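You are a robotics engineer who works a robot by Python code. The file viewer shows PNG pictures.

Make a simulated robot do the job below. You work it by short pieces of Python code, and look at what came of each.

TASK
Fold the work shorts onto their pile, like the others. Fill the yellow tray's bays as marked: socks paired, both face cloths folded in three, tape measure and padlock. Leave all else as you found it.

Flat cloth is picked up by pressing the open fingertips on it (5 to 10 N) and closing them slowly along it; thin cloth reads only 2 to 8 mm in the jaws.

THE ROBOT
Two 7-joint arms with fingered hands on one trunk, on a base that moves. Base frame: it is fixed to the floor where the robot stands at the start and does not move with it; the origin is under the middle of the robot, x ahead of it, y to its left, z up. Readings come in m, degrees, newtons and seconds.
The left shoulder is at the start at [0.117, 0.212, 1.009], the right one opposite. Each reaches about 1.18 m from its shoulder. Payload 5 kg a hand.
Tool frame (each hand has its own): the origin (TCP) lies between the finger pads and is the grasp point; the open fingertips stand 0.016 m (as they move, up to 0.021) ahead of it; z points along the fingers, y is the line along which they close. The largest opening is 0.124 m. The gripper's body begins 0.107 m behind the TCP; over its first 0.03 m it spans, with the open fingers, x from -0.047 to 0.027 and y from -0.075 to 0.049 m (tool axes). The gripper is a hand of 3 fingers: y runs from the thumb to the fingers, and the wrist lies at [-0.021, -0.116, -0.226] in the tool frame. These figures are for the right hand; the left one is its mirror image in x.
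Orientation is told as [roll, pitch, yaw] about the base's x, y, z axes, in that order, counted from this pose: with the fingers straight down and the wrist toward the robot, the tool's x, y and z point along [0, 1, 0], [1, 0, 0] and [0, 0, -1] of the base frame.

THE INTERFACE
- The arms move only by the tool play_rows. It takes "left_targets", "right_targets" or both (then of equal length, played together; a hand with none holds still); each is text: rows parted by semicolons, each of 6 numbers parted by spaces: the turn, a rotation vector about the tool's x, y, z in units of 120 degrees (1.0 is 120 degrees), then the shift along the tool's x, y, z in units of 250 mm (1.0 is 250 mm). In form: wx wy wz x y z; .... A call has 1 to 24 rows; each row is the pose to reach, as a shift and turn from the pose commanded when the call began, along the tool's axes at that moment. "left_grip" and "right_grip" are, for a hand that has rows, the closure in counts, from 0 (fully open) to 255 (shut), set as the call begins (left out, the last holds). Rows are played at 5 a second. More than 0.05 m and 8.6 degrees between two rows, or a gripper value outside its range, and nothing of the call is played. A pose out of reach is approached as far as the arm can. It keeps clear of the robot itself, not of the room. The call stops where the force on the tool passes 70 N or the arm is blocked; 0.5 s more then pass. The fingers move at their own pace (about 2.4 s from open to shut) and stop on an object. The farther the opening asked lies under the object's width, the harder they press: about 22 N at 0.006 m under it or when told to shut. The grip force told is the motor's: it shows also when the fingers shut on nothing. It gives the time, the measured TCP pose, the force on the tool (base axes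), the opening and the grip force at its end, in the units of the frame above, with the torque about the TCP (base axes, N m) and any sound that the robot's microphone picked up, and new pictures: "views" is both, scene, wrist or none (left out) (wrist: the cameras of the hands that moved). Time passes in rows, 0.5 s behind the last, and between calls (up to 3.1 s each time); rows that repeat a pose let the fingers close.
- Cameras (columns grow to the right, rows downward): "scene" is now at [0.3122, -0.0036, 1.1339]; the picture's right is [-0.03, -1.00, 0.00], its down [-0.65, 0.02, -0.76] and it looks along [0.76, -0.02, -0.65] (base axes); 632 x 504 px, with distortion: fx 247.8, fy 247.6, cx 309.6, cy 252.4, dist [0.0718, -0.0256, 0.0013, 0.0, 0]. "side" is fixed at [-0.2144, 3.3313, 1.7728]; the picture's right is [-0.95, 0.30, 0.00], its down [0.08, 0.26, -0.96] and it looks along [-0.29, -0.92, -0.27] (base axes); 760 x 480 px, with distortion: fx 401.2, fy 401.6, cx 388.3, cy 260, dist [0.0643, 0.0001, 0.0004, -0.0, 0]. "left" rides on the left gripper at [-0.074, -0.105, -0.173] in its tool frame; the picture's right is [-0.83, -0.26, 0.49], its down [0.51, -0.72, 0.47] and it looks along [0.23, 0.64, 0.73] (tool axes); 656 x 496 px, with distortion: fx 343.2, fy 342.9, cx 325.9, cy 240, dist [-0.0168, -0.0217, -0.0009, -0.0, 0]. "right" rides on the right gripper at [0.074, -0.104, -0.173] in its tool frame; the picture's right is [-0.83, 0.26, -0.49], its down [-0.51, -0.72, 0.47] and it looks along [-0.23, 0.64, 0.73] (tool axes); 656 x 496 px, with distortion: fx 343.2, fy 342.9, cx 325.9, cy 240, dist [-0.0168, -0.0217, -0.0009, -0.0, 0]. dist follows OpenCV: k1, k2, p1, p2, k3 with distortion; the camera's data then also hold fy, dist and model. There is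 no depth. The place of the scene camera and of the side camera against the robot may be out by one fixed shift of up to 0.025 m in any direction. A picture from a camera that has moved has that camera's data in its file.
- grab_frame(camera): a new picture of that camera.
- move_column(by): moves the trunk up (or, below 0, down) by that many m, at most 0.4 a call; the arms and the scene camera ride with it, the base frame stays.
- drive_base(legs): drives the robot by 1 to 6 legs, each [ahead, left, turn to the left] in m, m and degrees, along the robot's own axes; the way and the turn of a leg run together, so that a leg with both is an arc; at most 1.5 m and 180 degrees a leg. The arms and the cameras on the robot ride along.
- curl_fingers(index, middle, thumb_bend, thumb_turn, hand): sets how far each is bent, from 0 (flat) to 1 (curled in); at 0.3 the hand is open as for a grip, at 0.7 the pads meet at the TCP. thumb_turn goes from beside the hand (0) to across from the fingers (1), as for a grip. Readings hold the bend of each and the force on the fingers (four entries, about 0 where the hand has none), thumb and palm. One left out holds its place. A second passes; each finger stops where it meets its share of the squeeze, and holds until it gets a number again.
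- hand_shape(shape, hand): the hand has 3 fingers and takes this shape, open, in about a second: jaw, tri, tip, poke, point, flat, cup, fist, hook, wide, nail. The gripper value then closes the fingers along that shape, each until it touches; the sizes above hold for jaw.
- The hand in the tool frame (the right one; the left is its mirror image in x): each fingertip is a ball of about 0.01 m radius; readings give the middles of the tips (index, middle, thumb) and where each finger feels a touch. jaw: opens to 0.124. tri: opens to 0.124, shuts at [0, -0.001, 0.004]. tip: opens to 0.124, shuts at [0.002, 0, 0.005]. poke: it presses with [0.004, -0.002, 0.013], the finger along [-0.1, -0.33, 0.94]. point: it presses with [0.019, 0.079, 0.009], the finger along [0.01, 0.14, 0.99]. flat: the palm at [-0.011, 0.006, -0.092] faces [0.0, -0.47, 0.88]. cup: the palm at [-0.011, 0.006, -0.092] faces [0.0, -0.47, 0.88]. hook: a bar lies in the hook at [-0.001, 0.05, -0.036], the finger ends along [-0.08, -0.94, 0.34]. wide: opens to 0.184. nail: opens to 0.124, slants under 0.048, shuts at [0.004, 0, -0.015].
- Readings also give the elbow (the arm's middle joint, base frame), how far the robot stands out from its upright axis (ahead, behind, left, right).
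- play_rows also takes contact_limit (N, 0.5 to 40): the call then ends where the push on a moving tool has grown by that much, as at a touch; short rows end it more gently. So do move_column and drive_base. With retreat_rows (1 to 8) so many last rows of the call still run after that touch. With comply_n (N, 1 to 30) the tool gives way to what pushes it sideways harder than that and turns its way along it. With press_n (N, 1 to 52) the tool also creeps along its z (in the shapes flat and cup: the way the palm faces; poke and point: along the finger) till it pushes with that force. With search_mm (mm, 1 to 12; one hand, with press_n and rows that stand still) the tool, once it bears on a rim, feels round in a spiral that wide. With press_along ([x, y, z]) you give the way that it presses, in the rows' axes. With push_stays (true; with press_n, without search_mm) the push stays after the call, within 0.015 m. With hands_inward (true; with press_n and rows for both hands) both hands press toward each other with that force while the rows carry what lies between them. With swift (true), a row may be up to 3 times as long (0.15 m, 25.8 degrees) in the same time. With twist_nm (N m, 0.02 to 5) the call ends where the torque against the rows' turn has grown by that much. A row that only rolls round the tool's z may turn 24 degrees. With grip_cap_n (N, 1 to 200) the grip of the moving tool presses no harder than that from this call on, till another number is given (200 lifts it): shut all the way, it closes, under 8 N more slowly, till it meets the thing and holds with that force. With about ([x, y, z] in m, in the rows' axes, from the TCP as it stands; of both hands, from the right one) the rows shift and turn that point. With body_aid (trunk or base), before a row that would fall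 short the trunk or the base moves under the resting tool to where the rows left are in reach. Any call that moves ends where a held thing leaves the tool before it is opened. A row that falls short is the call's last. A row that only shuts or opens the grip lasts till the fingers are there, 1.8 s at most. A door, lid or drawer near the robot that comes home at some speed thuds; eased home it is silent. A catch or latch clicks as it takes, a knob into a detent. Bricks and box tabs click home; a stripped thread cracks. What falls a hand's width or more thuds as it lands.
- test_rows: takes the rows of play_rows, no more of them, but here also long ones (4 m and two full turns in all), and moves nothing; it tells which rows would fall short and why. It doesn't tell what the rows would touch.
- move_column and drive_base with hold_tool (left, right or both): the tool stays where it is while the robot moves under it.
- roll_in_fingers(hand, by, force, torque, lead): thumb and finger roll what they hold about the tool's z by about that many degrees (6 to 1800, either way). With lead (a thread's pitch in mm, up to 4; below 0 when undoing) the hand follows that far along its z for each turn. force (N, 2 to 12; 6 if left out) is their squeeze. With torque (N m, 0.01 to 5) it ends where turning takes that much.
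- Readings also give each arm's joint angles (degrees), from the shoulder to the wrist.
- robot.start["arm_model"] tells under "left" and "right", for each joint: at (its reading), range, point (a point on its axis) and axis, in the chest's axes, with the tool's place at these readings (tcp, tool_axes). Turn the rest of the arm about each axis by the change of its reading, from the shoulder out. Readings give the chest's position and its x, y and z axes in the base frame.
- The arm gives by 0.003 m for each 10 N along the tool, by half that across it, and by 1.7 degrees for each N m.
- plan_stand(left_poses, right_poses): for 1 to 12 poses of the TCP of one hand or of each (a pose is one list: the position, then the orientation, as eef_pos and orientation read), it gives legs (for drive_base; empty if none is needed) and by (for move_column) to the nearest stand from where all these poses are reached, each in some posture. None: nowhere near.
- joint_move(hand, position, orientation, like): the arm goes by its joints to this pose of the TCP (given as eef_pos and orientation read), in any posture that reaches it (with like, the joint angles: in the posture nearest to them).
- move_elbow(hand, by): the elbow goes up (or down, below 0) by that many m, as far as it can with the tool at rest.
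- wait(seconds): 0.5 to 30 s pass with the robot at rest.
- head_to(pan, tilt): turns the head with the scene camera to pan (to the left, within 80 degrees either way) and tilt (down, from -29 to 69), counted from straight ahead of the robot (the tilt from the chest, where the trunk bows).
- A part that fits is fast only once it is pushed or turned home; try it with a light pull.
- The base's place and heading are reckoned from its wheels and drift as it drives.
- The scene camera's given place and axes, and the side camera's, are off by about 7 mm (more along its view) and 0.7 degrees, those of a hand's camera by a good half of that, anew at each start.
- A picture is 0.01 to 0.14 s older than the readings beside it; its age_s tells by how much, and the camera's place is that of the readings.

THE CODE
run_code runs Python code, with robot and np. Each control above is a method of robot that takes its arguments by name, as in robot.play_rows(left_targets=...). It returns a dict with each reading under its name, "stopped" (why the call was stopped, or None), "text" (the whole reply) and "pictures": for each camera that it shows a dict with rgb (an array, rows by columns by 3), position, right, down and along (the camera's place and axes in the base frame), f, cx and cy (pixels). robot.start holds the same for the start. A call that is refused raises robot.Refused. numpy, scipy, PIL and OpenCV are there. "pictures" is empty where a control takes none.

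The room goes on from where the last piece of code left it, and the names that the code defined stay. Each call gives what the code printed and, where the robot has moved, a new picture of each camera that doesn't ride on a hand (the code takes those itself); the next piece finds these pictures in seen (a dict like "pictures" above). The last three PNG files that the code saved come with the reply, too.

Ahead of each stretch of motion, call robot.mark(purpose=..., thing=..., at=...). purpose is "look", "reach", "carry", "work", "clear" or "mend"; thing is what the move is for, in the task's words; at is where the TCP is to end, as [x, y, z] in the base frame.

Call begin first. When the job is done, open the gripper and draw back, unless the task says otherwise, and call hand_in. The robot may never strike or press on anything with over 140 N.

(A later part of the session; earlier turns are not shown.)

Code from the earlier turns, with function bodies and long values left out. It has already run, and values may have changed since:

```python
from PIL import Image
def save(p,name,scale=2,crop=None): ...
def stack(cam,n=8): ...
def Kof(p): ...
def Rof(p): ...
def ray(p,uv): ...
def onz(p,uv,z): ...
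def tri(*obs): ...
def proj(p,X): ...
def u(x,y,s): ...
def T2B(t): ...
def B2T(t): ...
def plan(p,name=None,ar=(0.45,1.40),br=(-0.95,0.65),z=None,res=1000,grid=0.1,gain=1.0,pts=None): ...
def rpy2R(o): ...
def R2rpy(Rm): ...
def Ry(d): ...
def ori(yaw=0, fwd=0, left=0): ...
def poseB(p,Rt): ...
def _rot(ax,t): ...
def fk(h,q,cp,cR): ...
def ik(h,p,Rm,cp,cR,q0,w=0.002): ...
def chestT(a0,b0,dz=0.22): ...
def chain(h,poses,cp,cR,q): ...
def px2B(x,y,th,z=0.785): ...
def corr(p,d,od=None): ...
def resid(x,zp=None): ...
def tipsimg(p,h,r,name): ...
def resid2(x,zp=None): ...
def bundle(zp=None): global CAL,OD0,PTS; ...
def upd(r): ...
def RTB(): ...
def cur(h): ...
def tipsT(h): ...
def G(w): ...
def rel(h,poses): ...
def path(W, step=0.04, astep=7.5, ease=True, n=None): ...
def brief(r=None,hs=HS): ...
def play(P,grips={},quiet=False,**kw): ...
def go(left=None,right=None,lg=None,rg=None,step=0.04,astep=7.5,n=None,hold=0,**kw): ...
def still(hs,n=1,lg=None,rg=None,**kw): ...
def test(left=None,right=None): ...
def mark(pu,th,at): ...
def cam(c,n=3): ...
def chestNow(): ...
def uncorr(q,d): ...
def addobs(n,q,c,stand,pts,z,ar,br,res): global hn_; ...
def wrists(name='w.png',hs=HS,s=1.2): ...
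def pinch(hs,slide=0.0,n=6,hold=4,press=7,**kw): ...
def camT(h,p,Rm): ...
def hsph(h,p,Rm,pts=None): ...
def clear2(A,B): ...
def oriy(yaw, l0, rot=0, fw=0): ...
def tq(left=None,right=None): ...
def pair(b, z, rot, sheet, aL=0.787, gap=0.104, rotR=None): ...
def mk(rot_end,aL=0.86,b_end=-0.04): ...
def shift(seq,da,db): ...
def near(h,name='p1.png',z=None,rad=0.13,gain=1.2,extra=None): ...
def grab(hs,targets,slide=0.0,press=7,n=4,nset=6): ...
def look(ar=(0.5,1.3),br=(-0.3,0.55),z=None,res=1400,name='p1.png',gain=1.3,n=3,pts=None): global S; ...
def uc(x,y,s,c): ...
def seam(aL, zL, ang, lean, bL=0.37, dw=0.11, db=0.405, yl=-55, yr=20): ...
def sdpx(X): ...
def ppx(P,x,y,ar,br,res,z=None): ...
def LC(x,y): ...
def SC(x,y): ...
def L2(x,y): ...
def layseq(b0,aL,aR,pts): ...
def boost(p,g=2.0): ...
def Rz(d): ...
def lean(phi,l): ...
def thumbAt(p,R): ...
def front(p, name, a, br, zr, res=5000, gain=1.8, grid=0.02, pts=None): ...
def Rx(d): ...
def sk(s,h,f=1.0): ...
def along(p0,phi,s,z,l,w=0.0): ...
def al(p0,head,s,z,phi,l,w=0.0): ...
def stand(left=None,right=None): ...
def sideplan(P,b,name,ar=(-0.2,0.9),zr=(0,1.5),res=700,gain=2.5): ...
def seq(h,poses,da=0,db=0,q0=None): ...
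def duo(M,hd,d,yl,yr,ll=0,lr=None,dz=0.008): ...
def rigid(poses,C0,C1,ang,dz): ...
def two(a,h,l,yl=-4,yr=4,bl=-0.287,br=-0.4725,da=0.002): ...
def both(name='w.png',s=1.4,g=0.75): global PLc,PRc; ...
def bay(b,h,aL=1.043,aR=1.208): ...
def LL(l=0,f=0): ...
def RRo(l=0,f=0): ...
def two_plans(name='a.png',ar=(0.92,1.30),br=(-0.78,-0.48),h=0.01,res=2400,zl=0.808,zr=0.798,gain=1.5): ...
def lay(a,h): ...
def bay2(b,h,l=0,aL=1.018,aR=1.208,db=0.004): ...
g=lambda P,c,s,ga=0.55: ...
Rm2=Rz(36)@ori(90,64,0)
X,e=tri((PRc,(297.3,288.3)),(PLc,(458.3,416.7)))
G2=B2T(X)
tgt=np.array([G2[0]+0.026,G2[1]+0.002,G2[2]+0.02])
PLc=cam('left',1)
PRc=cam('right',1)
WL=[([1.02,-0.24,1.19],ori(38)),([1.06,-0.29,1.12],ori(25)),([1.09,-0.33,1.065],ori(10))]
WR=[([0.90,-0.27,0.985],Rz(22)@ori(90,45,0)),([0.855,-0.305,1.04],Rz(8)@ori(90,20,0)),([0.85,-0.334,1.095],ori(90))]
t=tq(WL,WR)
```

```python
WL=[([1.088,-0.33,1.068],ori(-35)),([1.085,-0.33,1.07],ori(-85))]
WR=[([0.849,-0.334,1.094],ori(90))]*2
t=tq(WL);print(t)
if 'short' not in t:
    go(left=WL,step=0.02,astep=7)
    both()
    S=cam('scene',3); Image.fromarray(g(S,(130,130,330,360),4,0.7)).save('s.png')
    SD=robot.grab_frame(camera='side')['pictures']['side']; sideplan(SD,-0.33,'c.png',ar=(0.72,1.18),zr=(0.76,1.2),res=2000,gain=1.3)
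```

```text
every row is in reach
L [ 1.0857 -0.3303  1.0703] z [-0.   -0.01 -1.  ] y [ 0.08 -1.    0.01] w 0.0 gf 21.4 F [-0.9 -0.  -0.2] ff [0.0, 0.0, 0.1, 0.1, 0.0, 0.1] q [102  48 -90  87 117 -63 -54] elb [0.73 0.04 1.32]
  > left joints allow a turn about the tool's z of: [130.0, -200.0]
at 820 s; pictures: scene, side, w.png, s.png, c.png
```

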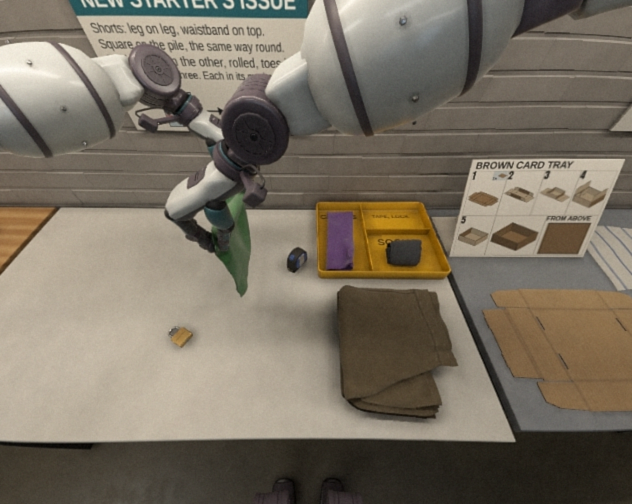

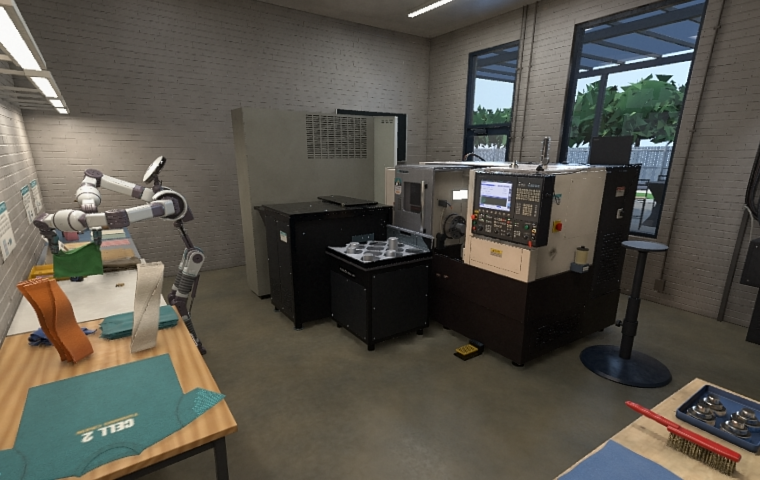

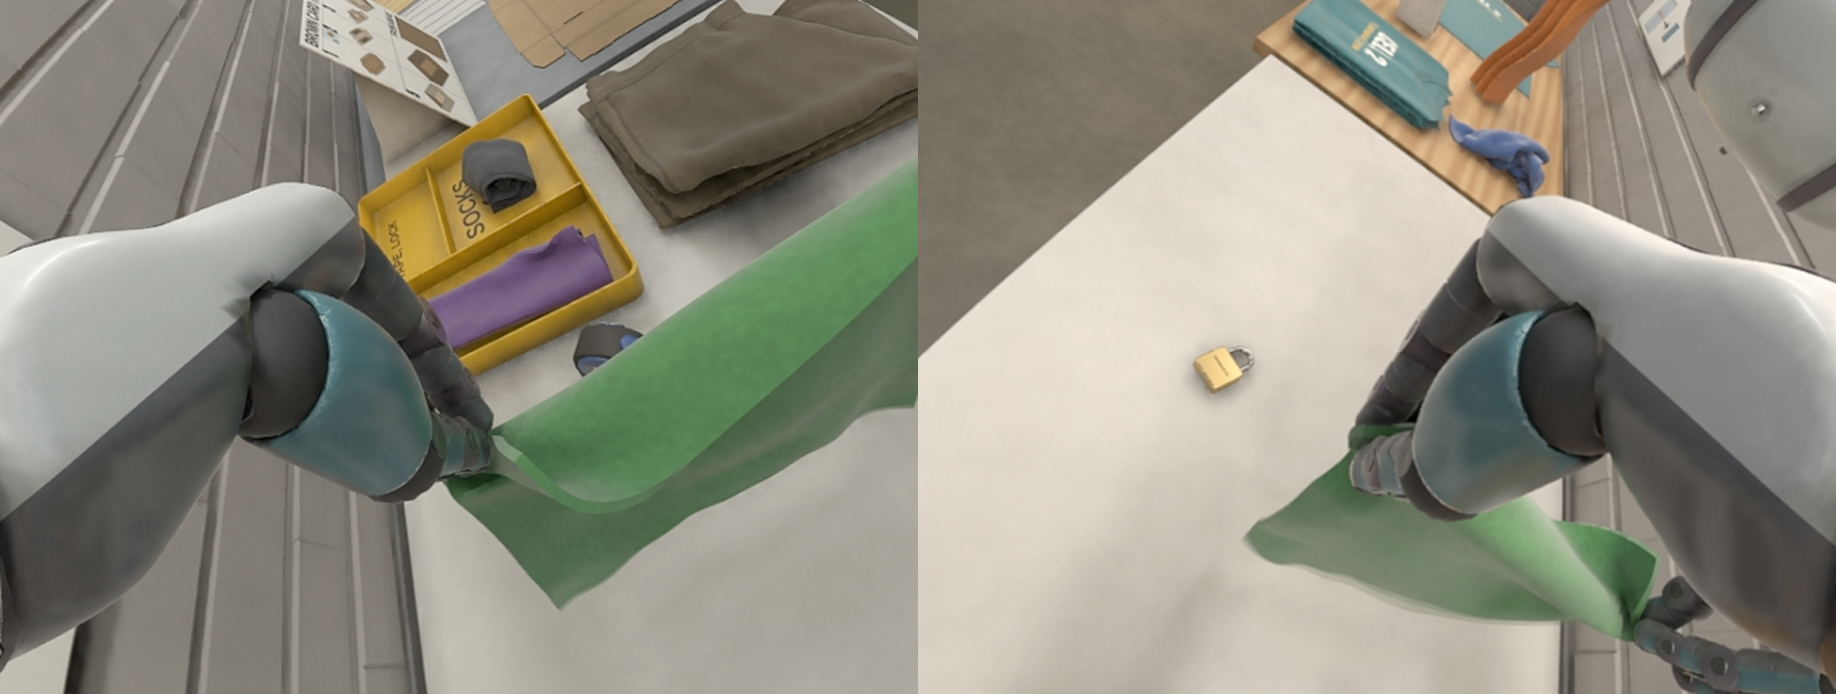

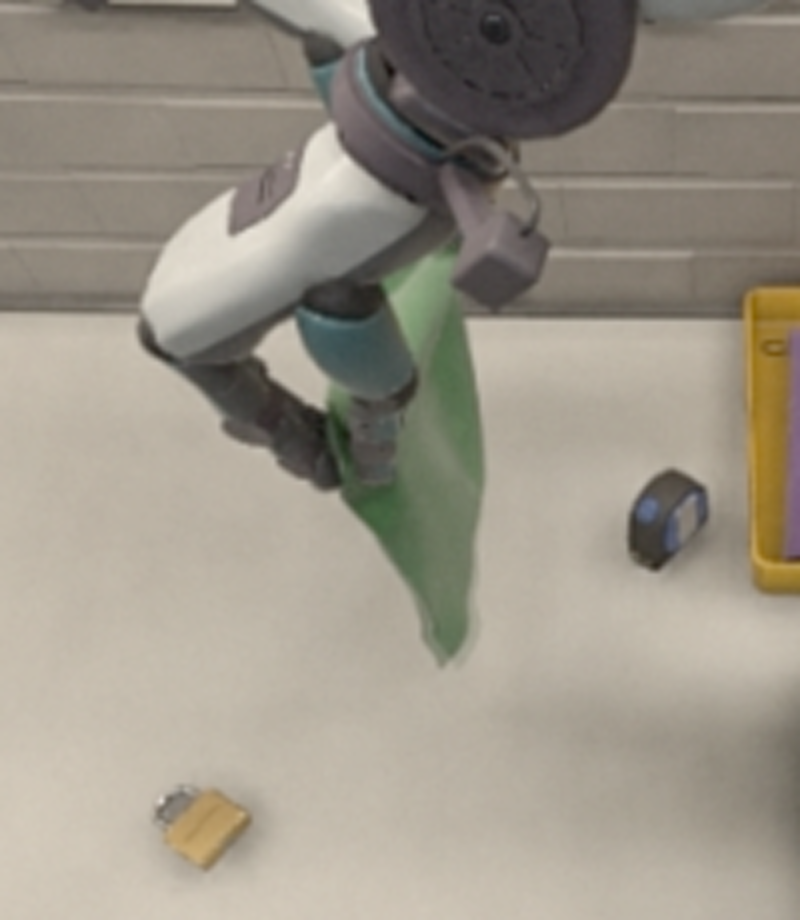

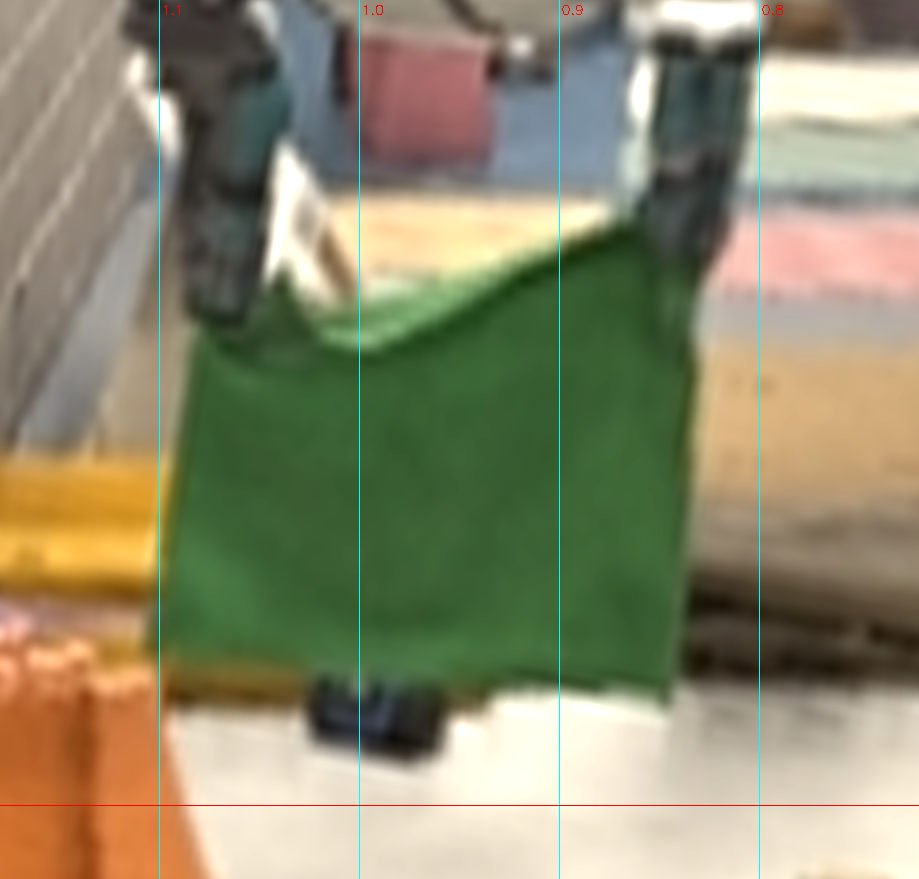

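```python
both('w.png')
S=look(ar=(0.6,1.3),br=(-1.0,0.25),res=1000,name='p1.png')
SD=robot.grab_frame(camera='side')['pictures']['side']
save(S,'s.png',2)
brief()
```

```text
L [ 1.0857 -0.3303  1.0703] z [-0.   -0.01 -1.  ] y [ 0.08 -1.    0.01] w 0.0 gf 21.4 F [-0.9 -0.  -0.2] ff [0.0, 0.0, 0.1, 0.1, 0.0, 0.1] q [102  48 -90  87 117 -63 -54] elb [0.73 0.04 1.32]
R [ 0.8499 -0.3337  1.0945] z [ 0.01 -0.   -1.  ] y [0.01 1.   0.  ] w 0.0 gf 22.0 F [ 0.8 -0.4 -0.2] ff [0.1, 0.0, 0.0, 0.0, 0.1, 0.0] q [ 131   19 -119  115  107  -26   -5] elb [ 0.81 -0.84  1.52]
at 825 s; pictures: w.png, p1.png, s.png
```

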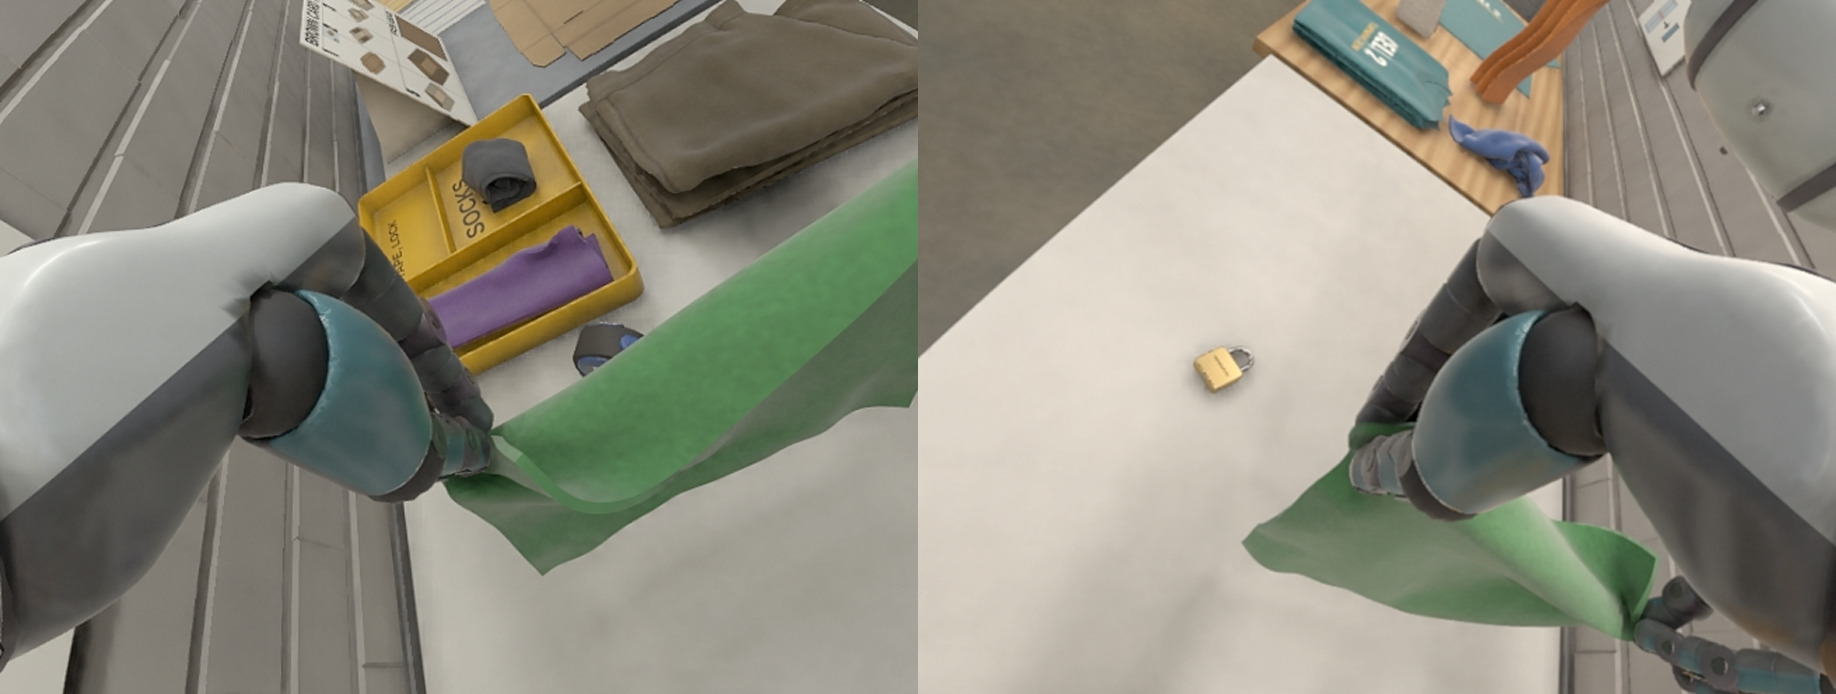

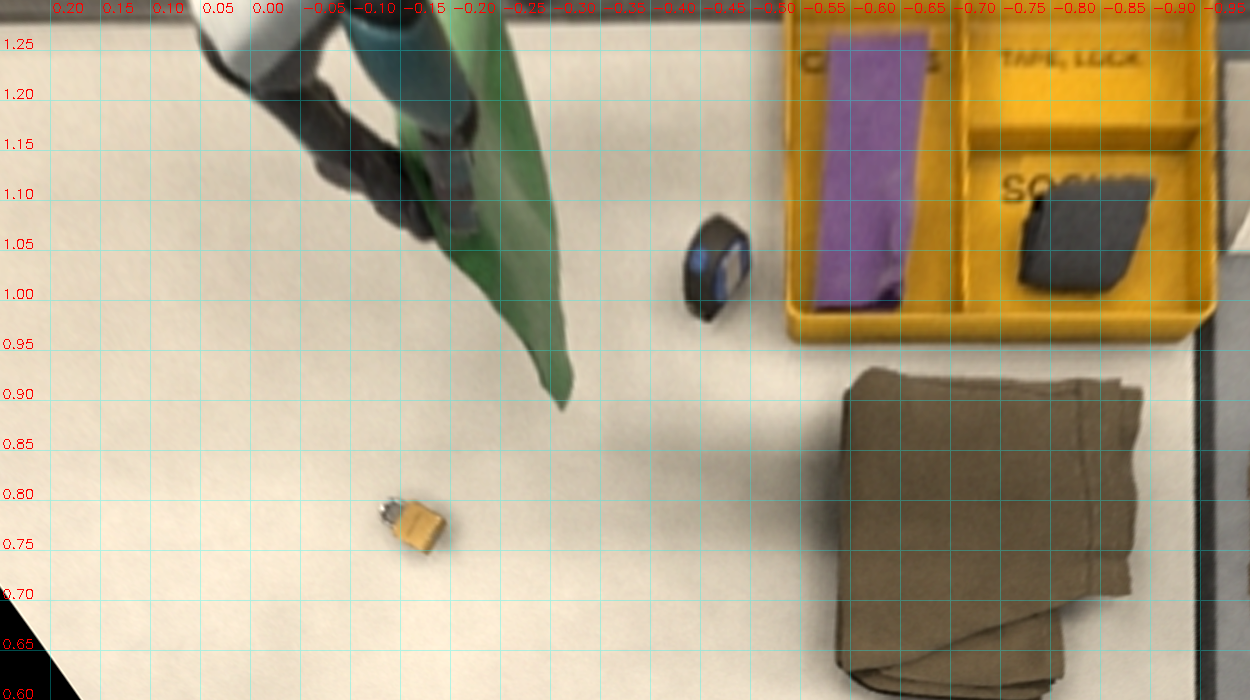

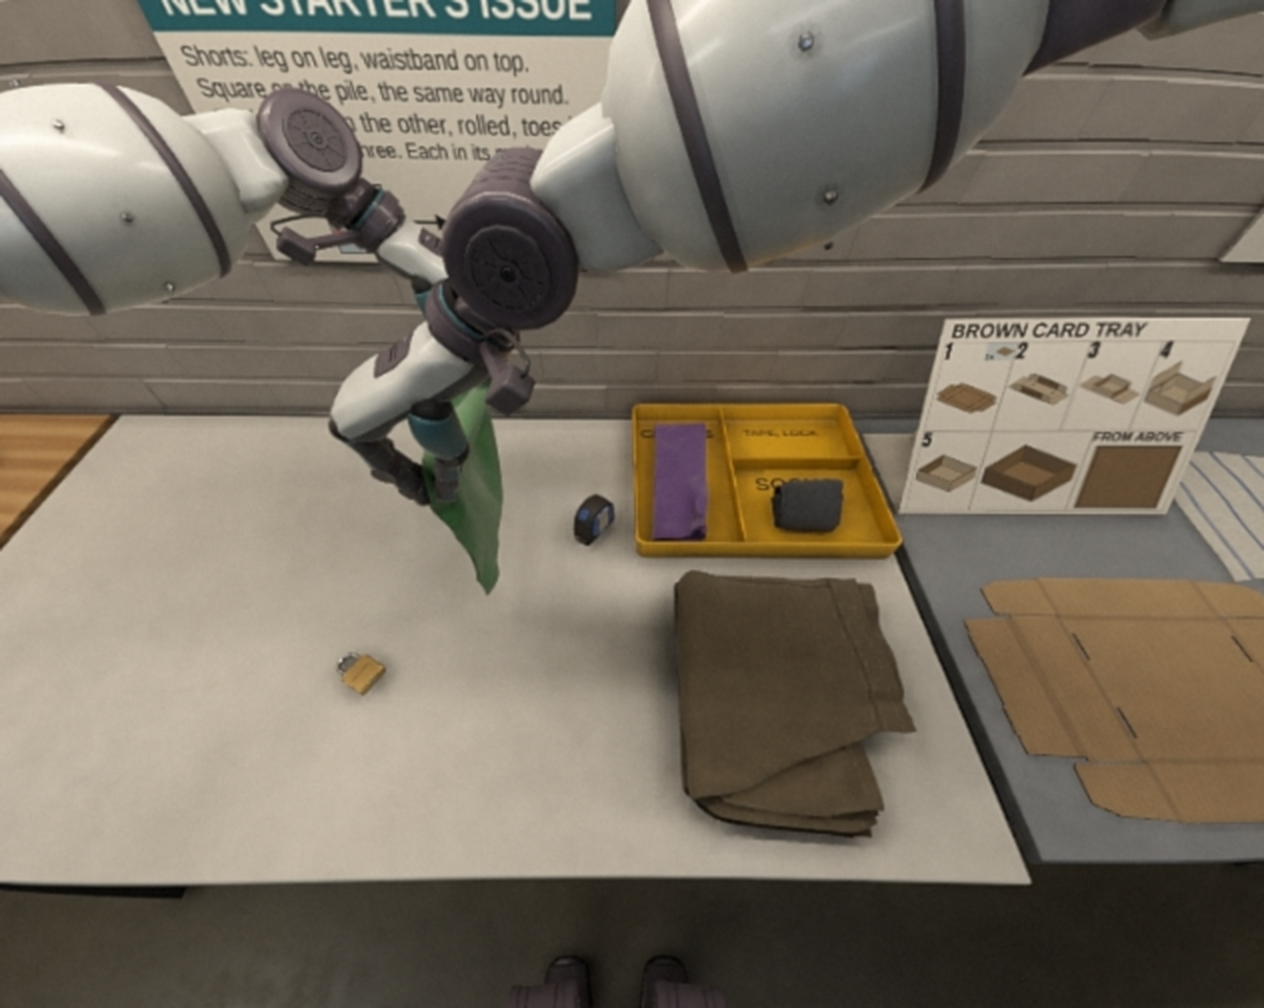

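```python
def layG(xr,hr,xl,hl,aR=0.875,aL=1.107,b0=-0.345): return ([aL,b0+xl+0.005,0.808+hl],ori(-85)),([aR,b0+xr,0.798+hr],ori(90))
WP=[layG(0.0,0.255,0.0,0.203),layG(0.02,0.225,0.016,0.175),layG(0.07,0.185,0.055,0.143),layG(0.13,0.135,0.10,0.105),layG(0.19,0.08,0.148,0.066),layG(0.235,0.04,0.182,0.04)]
for w in WP: print(np.round(w[0][0],3),np.round(w[1][0],3),np.linalg.norm(np.array(w[0][0])-np.array(w[1][0])-[0,0.005,0.01]).round(4))
print(tq([w[0] for w in WP],[w[1] for w in WP]))
print(seq('left',[w[0] for w in WP])); print(seq('right',[w[1] for w in WP]))
```

```text
[ 1.107 -0.34   1.011] [ 0.875 -0.345  1.053] 0.2378
[ 1.107 -0.324  0.983] [ 0.875 -0.325  1.023] 0.2374
[ 1.107 -0.285  0.951] [ 0.875 -0.275  0.983] 0.2362
[ 1.107 -0.24   0.913] [ 0.875 -0.215  0.933] 0.2358
[ 1.107 -0.192  0.874] [ 0.875 -0.155  0.878] 0.2362
[ 1.107 -0.158  0.848] [ 0.875 -0.11   0.838] 0.238
every row is in reach
[ 1.11 -0.34  1.01] e=0mm 0deg q=[ 99  45 -91  82 116 -60 -57] elb=[0.75 0.02 1.29]
[ 1.11 -0.32  0.98] e=0mm 0deg q=[ 96  46 -91  81 116 -59 -60] elb=[0.74 0.02 1.28]
[ 1.11 -0.28  0.95] e=0mm 0deg q=[ 94  47 -90  78 118 -60 -66] elb=[0.73 0.03 1.26]
[ 1.11 -0.24  0.91] e=0mm 0deg q=[ 91  49 -90  74 119 -60 -72] elb=[0.72 0.04 1.25]
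[ 1.11 -0.19  0.87] e=0mm 0deg q=[ 87  49 -89  69 121 -61 -79] elb=[0.71 0.04 1.23]
[ 1.11 -0.16  0.85] e=0mm 0deg q=[ 85  49 -88  64 123 -63 -85] elb=[0.71 0.04 1.22]
[ 0.88 -0.34  1.05] e=0mm 0deg q=[ 126   20 -120  112  107  -26  -10] elb=[ 0.83 -0.85  1.48]
[ 0.88 -0.32  1.02] e=0mm 0deg q=[ 124   16 -122  110  104  -23   -8] elb=[ 0.84 -0.82  1.46]
[ 0.88 -0.27  0.98] e=0mm 0deg q=[ 121    9 -123  105  101  -20   -3] elb=[ 0.85 -0.76  1.45]
[ 0.88 -0.21  0.93] e=0mm 0deg q=[ 117    0 -125   97   99  -18    0] elb=[ 0.86 -0.69  1.41]
[ 0.88 -0.15  0.88] e=0mm 0deg q=[ 111   -7 -125   87   99  -17   -1] elb=[ 0.86 -0.63  1.36]
[ 0.88 -0.11  0.84] e=0mm 0deg q=[ 105  -12 -125   78  100  -19   -5] elb=[ 0.85 -0.59  1.31]
at 828 s; pictures: scene, side
```

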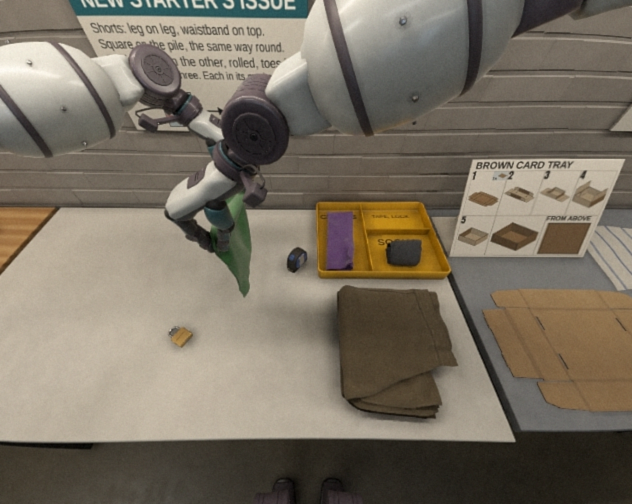

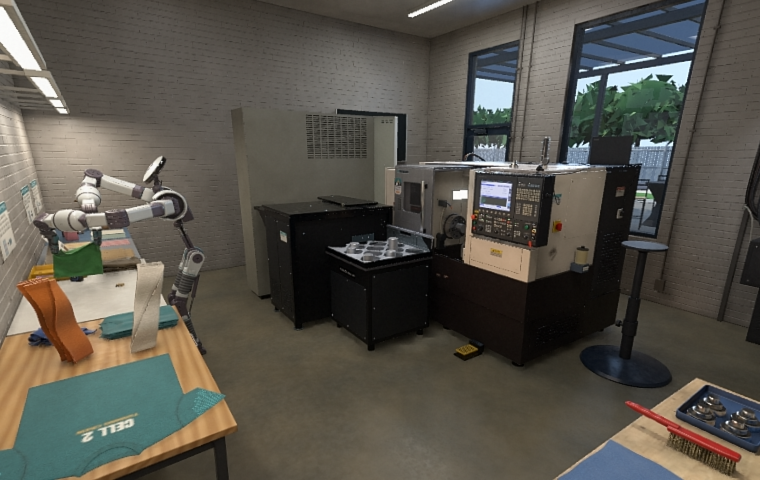

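```python
mark('work','green face cloth: lay it flat',WP[-1][1][0])
go(left=[w[0] for w in WP],right=[w[1] for w in WP],step=0.018)
both('w.png')
S=look(ar=(0.7,1.3),br=(-0.55,0.15),res=1600,name='p1.png')
```

```text
L [ 1.1067 -0.1554  0.8489] z [ 0.    0.01 -1.  ] y [ 0.09 -1.   -0.01] w 0.0 gf 21.8 F [-0.1 -0.1 -0.3] ff [0.0, 0.0, 0.0, 0.1, 0.1, 0.0] q [ 85  49 -88  64 122 -63 -84] elb [0.71 0.04 1.22]
R [ 0.8737 -0.1101  0.8382] z [ 0. -0. -1.] y [-0.  1. -0.] w 0.0 gf 22.3 F [-0.2 -0.2 -0.1] ff [0.1, 0.0, 0.0, 0.0, 0.0, 0.1] q [  88   -5 -104   78   78  -38   -5] elb [ 0.84 -0.65  1.19]
  > left joints allow a turn about the tool's z of: [100.0, -50.0]
  > right joints allow a turn about the tool's z of: [120.0, -70.0]
at 835 s; pictures: scene, side, w.png, p1.png
```

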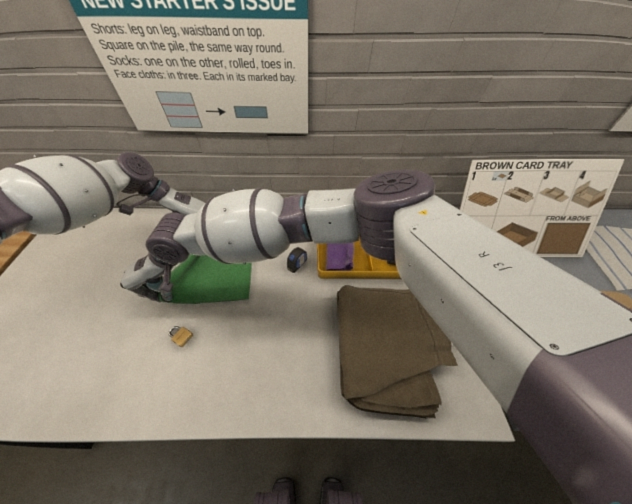

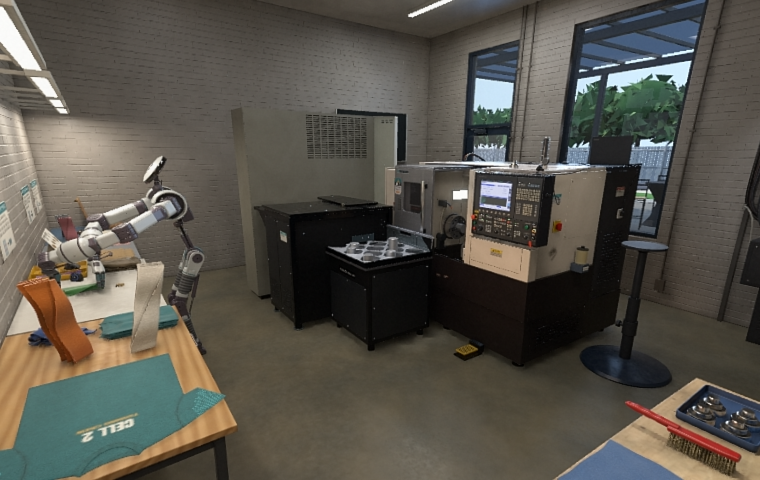

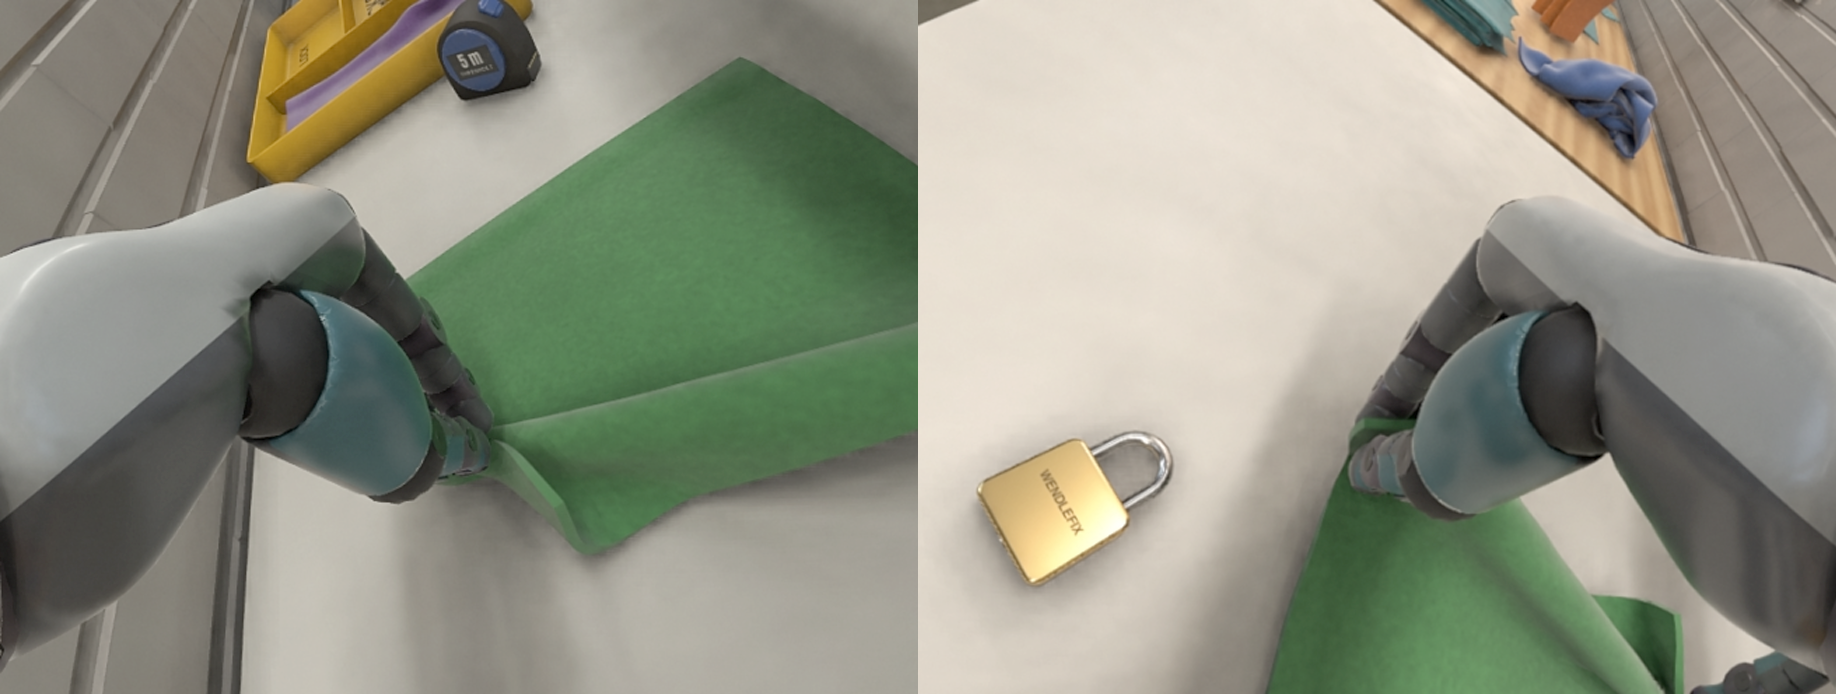

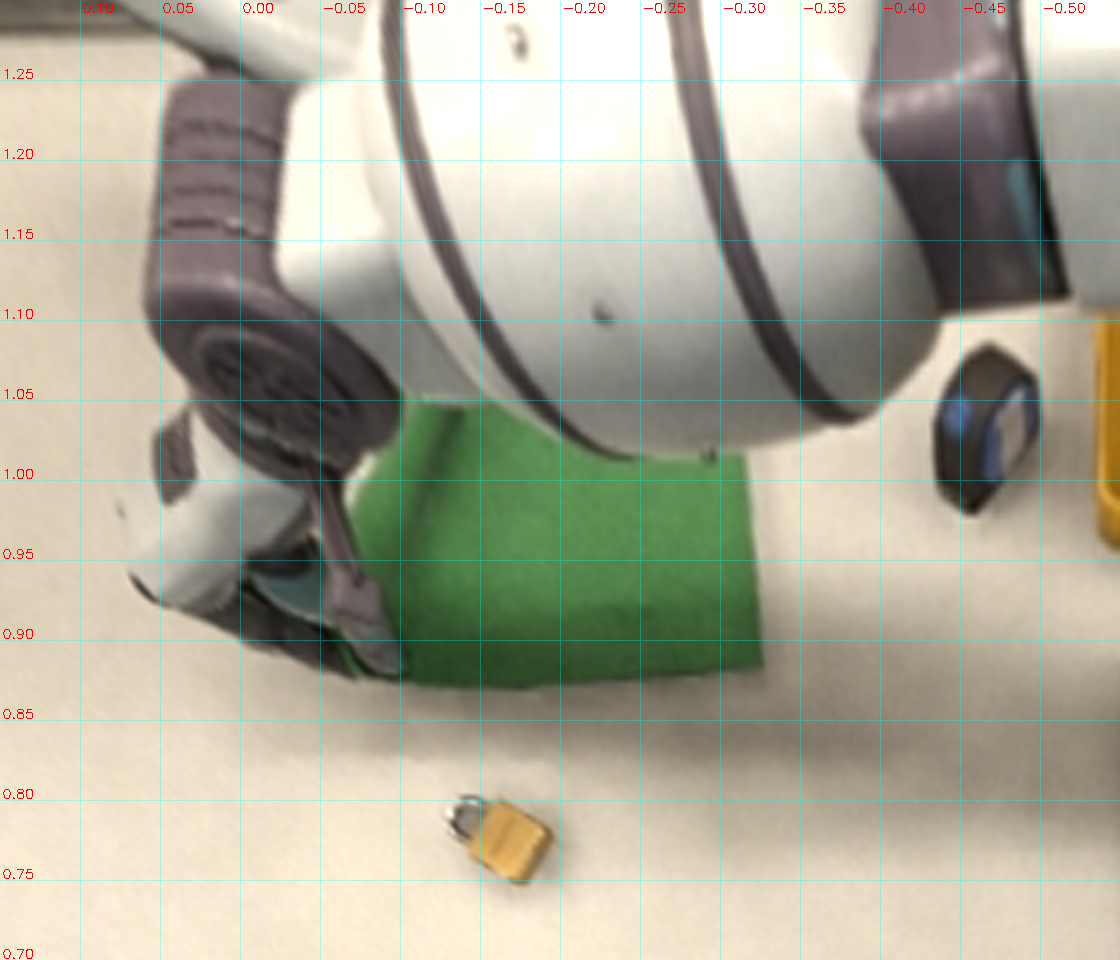

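```python
two_plans('a.png',ar=(0.80,1.20),br=(-0.40,-0.03),h=0.002,res=2200)
def bay3(b,h,l=0,db=0.004,aN=1.018,aF=1.208): return ([aF,b+db,0.811+h],ori(-90,0,l)),([aN,b,0.801+h],ori(90,0,l))
SEQ=[(-0.672,0.22,0,0.004),(-0.688,0.205,0,0.004),(-0.65,0.175,0,0.004),(-0.574,0.12,0,0.004),(-0.567,0.10,13,0.013),(-0.60,0.095,19,0.013),(-0.652,0.055,24,0.021),(-0.685,0.12,8,0.02)]
pre=[(([1.10,-0.24,0.83],ori(-90)),([0.91,-0.25,0.82],ori(90))),(([1.10,-0.24,1.08],ori(-90)),([0.91,-0.25,1.07],ori(90)))]
W3=pre+[bay3(b,h,l,db) for b,h,l,db in SEQ]
print(tq([w[0] for w in W3],[w[1] for w in W3]))
print(seq('left',[w[0] for w in W3])); print(seq('right',[w[1] for w in W3]))
print({k:[j['range'] for j in v['joints']] if 'joints' in v else v.keys() for k,v in robot.start['arm_model'].items() if k in('left','right')})
```

```text
left: row 9 (row 9: the arm is stretched; short by 0.008 m and 1.0 degrees; another posture of the arm reaches the last pose
[ 1.1  -0.24  0.83] e=0mm 0deg q=[ 84  45 -90  67 120 -60 -83] elb=[0.73 0.01 1.21]
[ 1.1  -0.24  1.08] e=0mm 0deg q=[101  51 -87  79 121 -73 -67] elb=[0.72 0.05 1.31]
[ 1.21 -0.67  1.03] e=0mm 0deg q=[100   3 -89  42 117 -64 -60] elb=[ 0.86 -0.3   1.29]
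[ 1.21 -0.68  1.02] e=0mm 0deg q=[ 99   1 -89  39 117 -64 -61] elb=[ 0.86 -0.32  1.28]
[ 1.21 -0.65  0.99] e=0mm 0deg q=[ 97   5 -90  42 117 -63 -62] elb=[ 0.86 -0.29  1.27]
[ 1.21 -0.57  0.93] e=0mm 0deg q=[ 93  11 -89  45 117 -62 -67] elb=[ 0.85 -0.24  1.24]
[ 1.21 -0.55  0.91] e=0mm 0deg q=[ 96   7 -97  42 111 -65 -62] elb=[ 0.86 -0.27  1.25]
[ 1.21 -0.59  0.91] e=0mm 0deg q=[  96    0 -100   35  108  -67  -60] elb=[ 0.86 -0.33  1.26]
[ 1.21 -0.63  0.87] e=3mm 1deg q=[  92  -16 -101    9  107  -70  -68] elb=[ 0.82 -0.46  1.22]
[ 1.21 -0.66  0.93] e=9mm 1deg q=[ 95 -17 -92   3 116 -72 -77] elb=[ 0.82 -0.47  1.25]
[ 0.91 -0.25  0.82] e=0mm 0deg q=[  89   11 -105   88   82  -36  -13] elb=[ 0.84 -0.77  1.19]
[ 0.91 -0.25  1.07] e=0mm 0deg q=[105  14 -95  99  93 -49  -7] elb=[ 0.86 -0.8   1.33]
[ 1.02 -0.67  1.02] e=0mm 0deg q=[ 97  52 -89  97 113 -60 -54] elb=[ 0.7  -1.07  1.29]
[ 1.02 -0.69  1.01] e=0mm 0deg q=[ 96  53 -89  96 113 -60 -56] elb=[ 0.7  -1.08  1.28]
[ 1.02 -0.65  0.98] e=0mm 0deg q=[ 94  49 -90  96 111 -57 -54] elb=[ 0.72 -1.06  1.27]
[ 1.02 -0.57  0.92] e=0mm 0deg q=[ 91  42 -93  94 106 -51 -49] elb=[ 0.75 -1.01  1.24]
[ 1.02 -0.57  0.9 ] e=0mm 0deg q=[ 82  44 -85  91 117 -47 -65] elb=[ 0.72 -1.03  1.19]
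[ 1.02 -0.6   0.9 ] e=0mm 0deg q=[ 77  47 -80  89 125 -49 -75] elb=[ 0.7  -1.04  1.17]
[ 1.02 -0.65  0.86] e=0mm 0deg q=[ 70  48 -75  82 133 -54 -88] elb=[ 0.67 -1.05  1.14]
[ 1.02 -0.68  0.92] e=0mm 0deg q=[ 83  52 -83  91 118 -55 -68] elb=[ 0.68 -1.08  1.22]
{'left': dict_keys(['at', 'range', 'point', 'axis', 'slides', 'tcp', 'tool_axes']), 'right': dict_keys(['at', 'range', 'point', 'axis', 'slides', 'tcp', 'tool_axes'])}
at 838 s; pictures: scene, side, a.png
```

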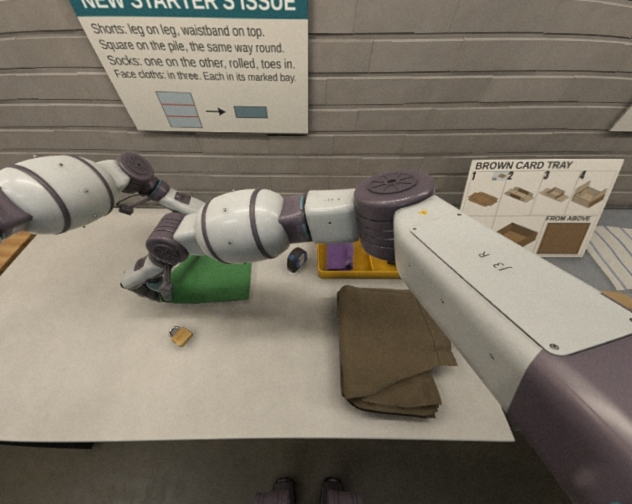

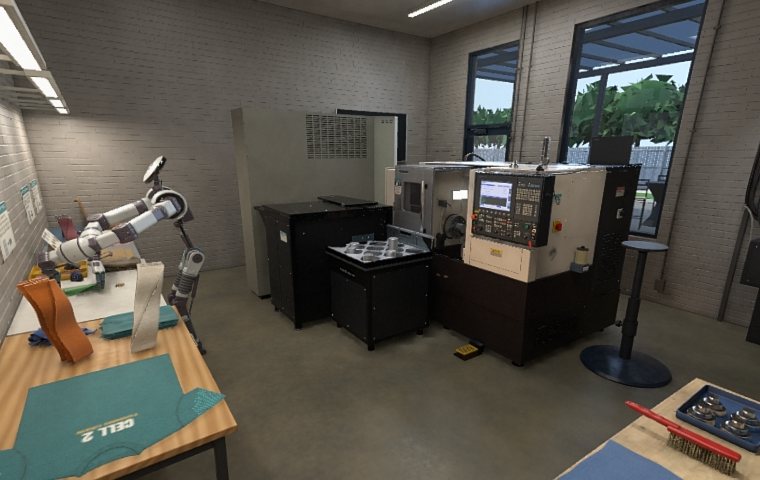

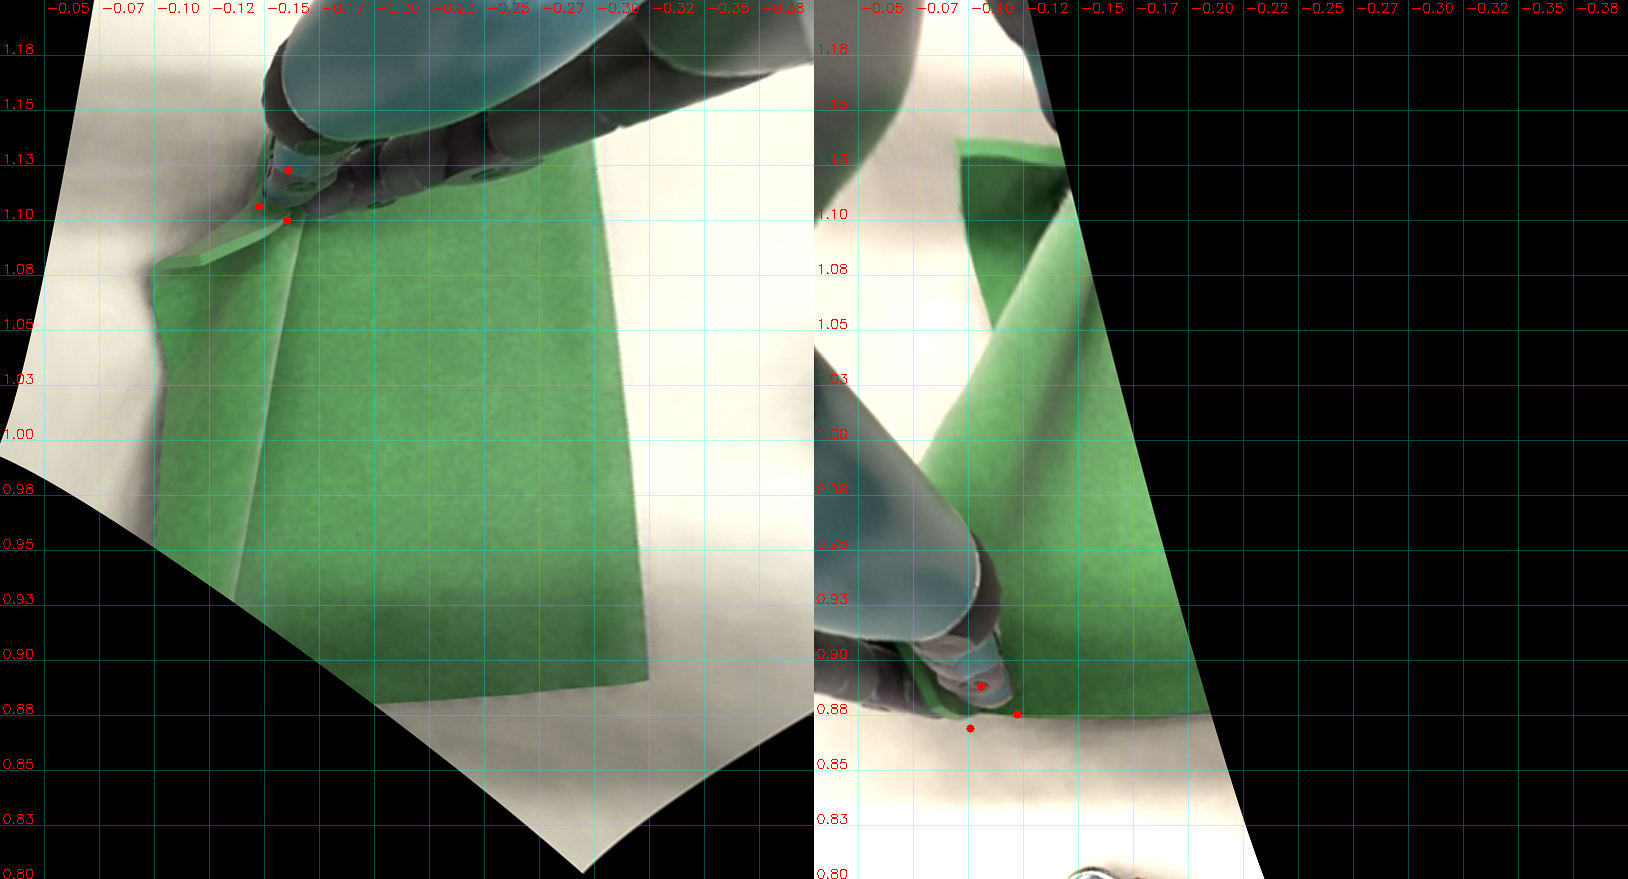

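```python
YG=5.5
Lw=[([1.107,-0.118,0.885],ori(-85)),([1.09,-0.075,0.93],ori(-85)),([0.93,-0.075,0.93],ori(-90+YG)),([0.912,-0.20,0.90],ori(-90+YG)),([0.912,-0.237,0.87],ori(-90+YG))]
Rw=[([0.875,-0.085,0.875],ori(90)),([0.90,-0.31,0.92],ori(90)),([1.085,-0.315,0.92],ori(90+YG)),([1.103,-0.26,0.89],ori(90+YG)),([1.103,-0.228,0.86],ori(90+YG))]
t=tq(Lw,Rw); print(t)
if 'short' not in t:
    go(left=[([1.107,-0.147,0.838],ori(-85))],right=[([0.875,-0.100,0.827],ori(90))],step=0.012,quiet=True)
    mark('clear','green face cloth',[0.875,-0.085,0.875])
    go(left=[([1.107,-0.130,0.840],ori(-85))],right=[([0.875,-0.084,0.829],ori(90))],lg=G(0.04),rg=G(0.04),n=5,quiet=True)
    go(left=Lw[:1],right=Rw[:1],step=0.02)
    both('w.png')
```

```text
every row is in reach
L [ 1.1064 -0.1184  0.8846] z [ 0.  0. -1.] y [ 0.09 -1.    0.  ] w 0.0394 gf 0.1 F [-0.   0.2 -0.5] ff [0.0, 0.0, 0.0, 0.0, 0.1, 0.0] q [ 87  52 -87  63 124 -67 -86] elb [0.7  0.06 1.24]
R [ 0.8752 -0.085   0.8743] z [ 0.  0. -1.] y [-0.  1. -0.] w 0.0422 gf 0.0 F [-0.3 -0.4 -0.1] ff [0.1, 0.0, 0.0, 0.0, 0.0, 0.0] q [ 81  -6 -91  77  71 -50  -9] elb [ 0.81 -0.63  1.14]
  > left joints allow a turn about the tool's z of: [100.0, -50.0]
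  > right joints allow a turn about the tool's z of: [110.0, -60.0]
at 846 s; pictures: scene, side, w.png
```

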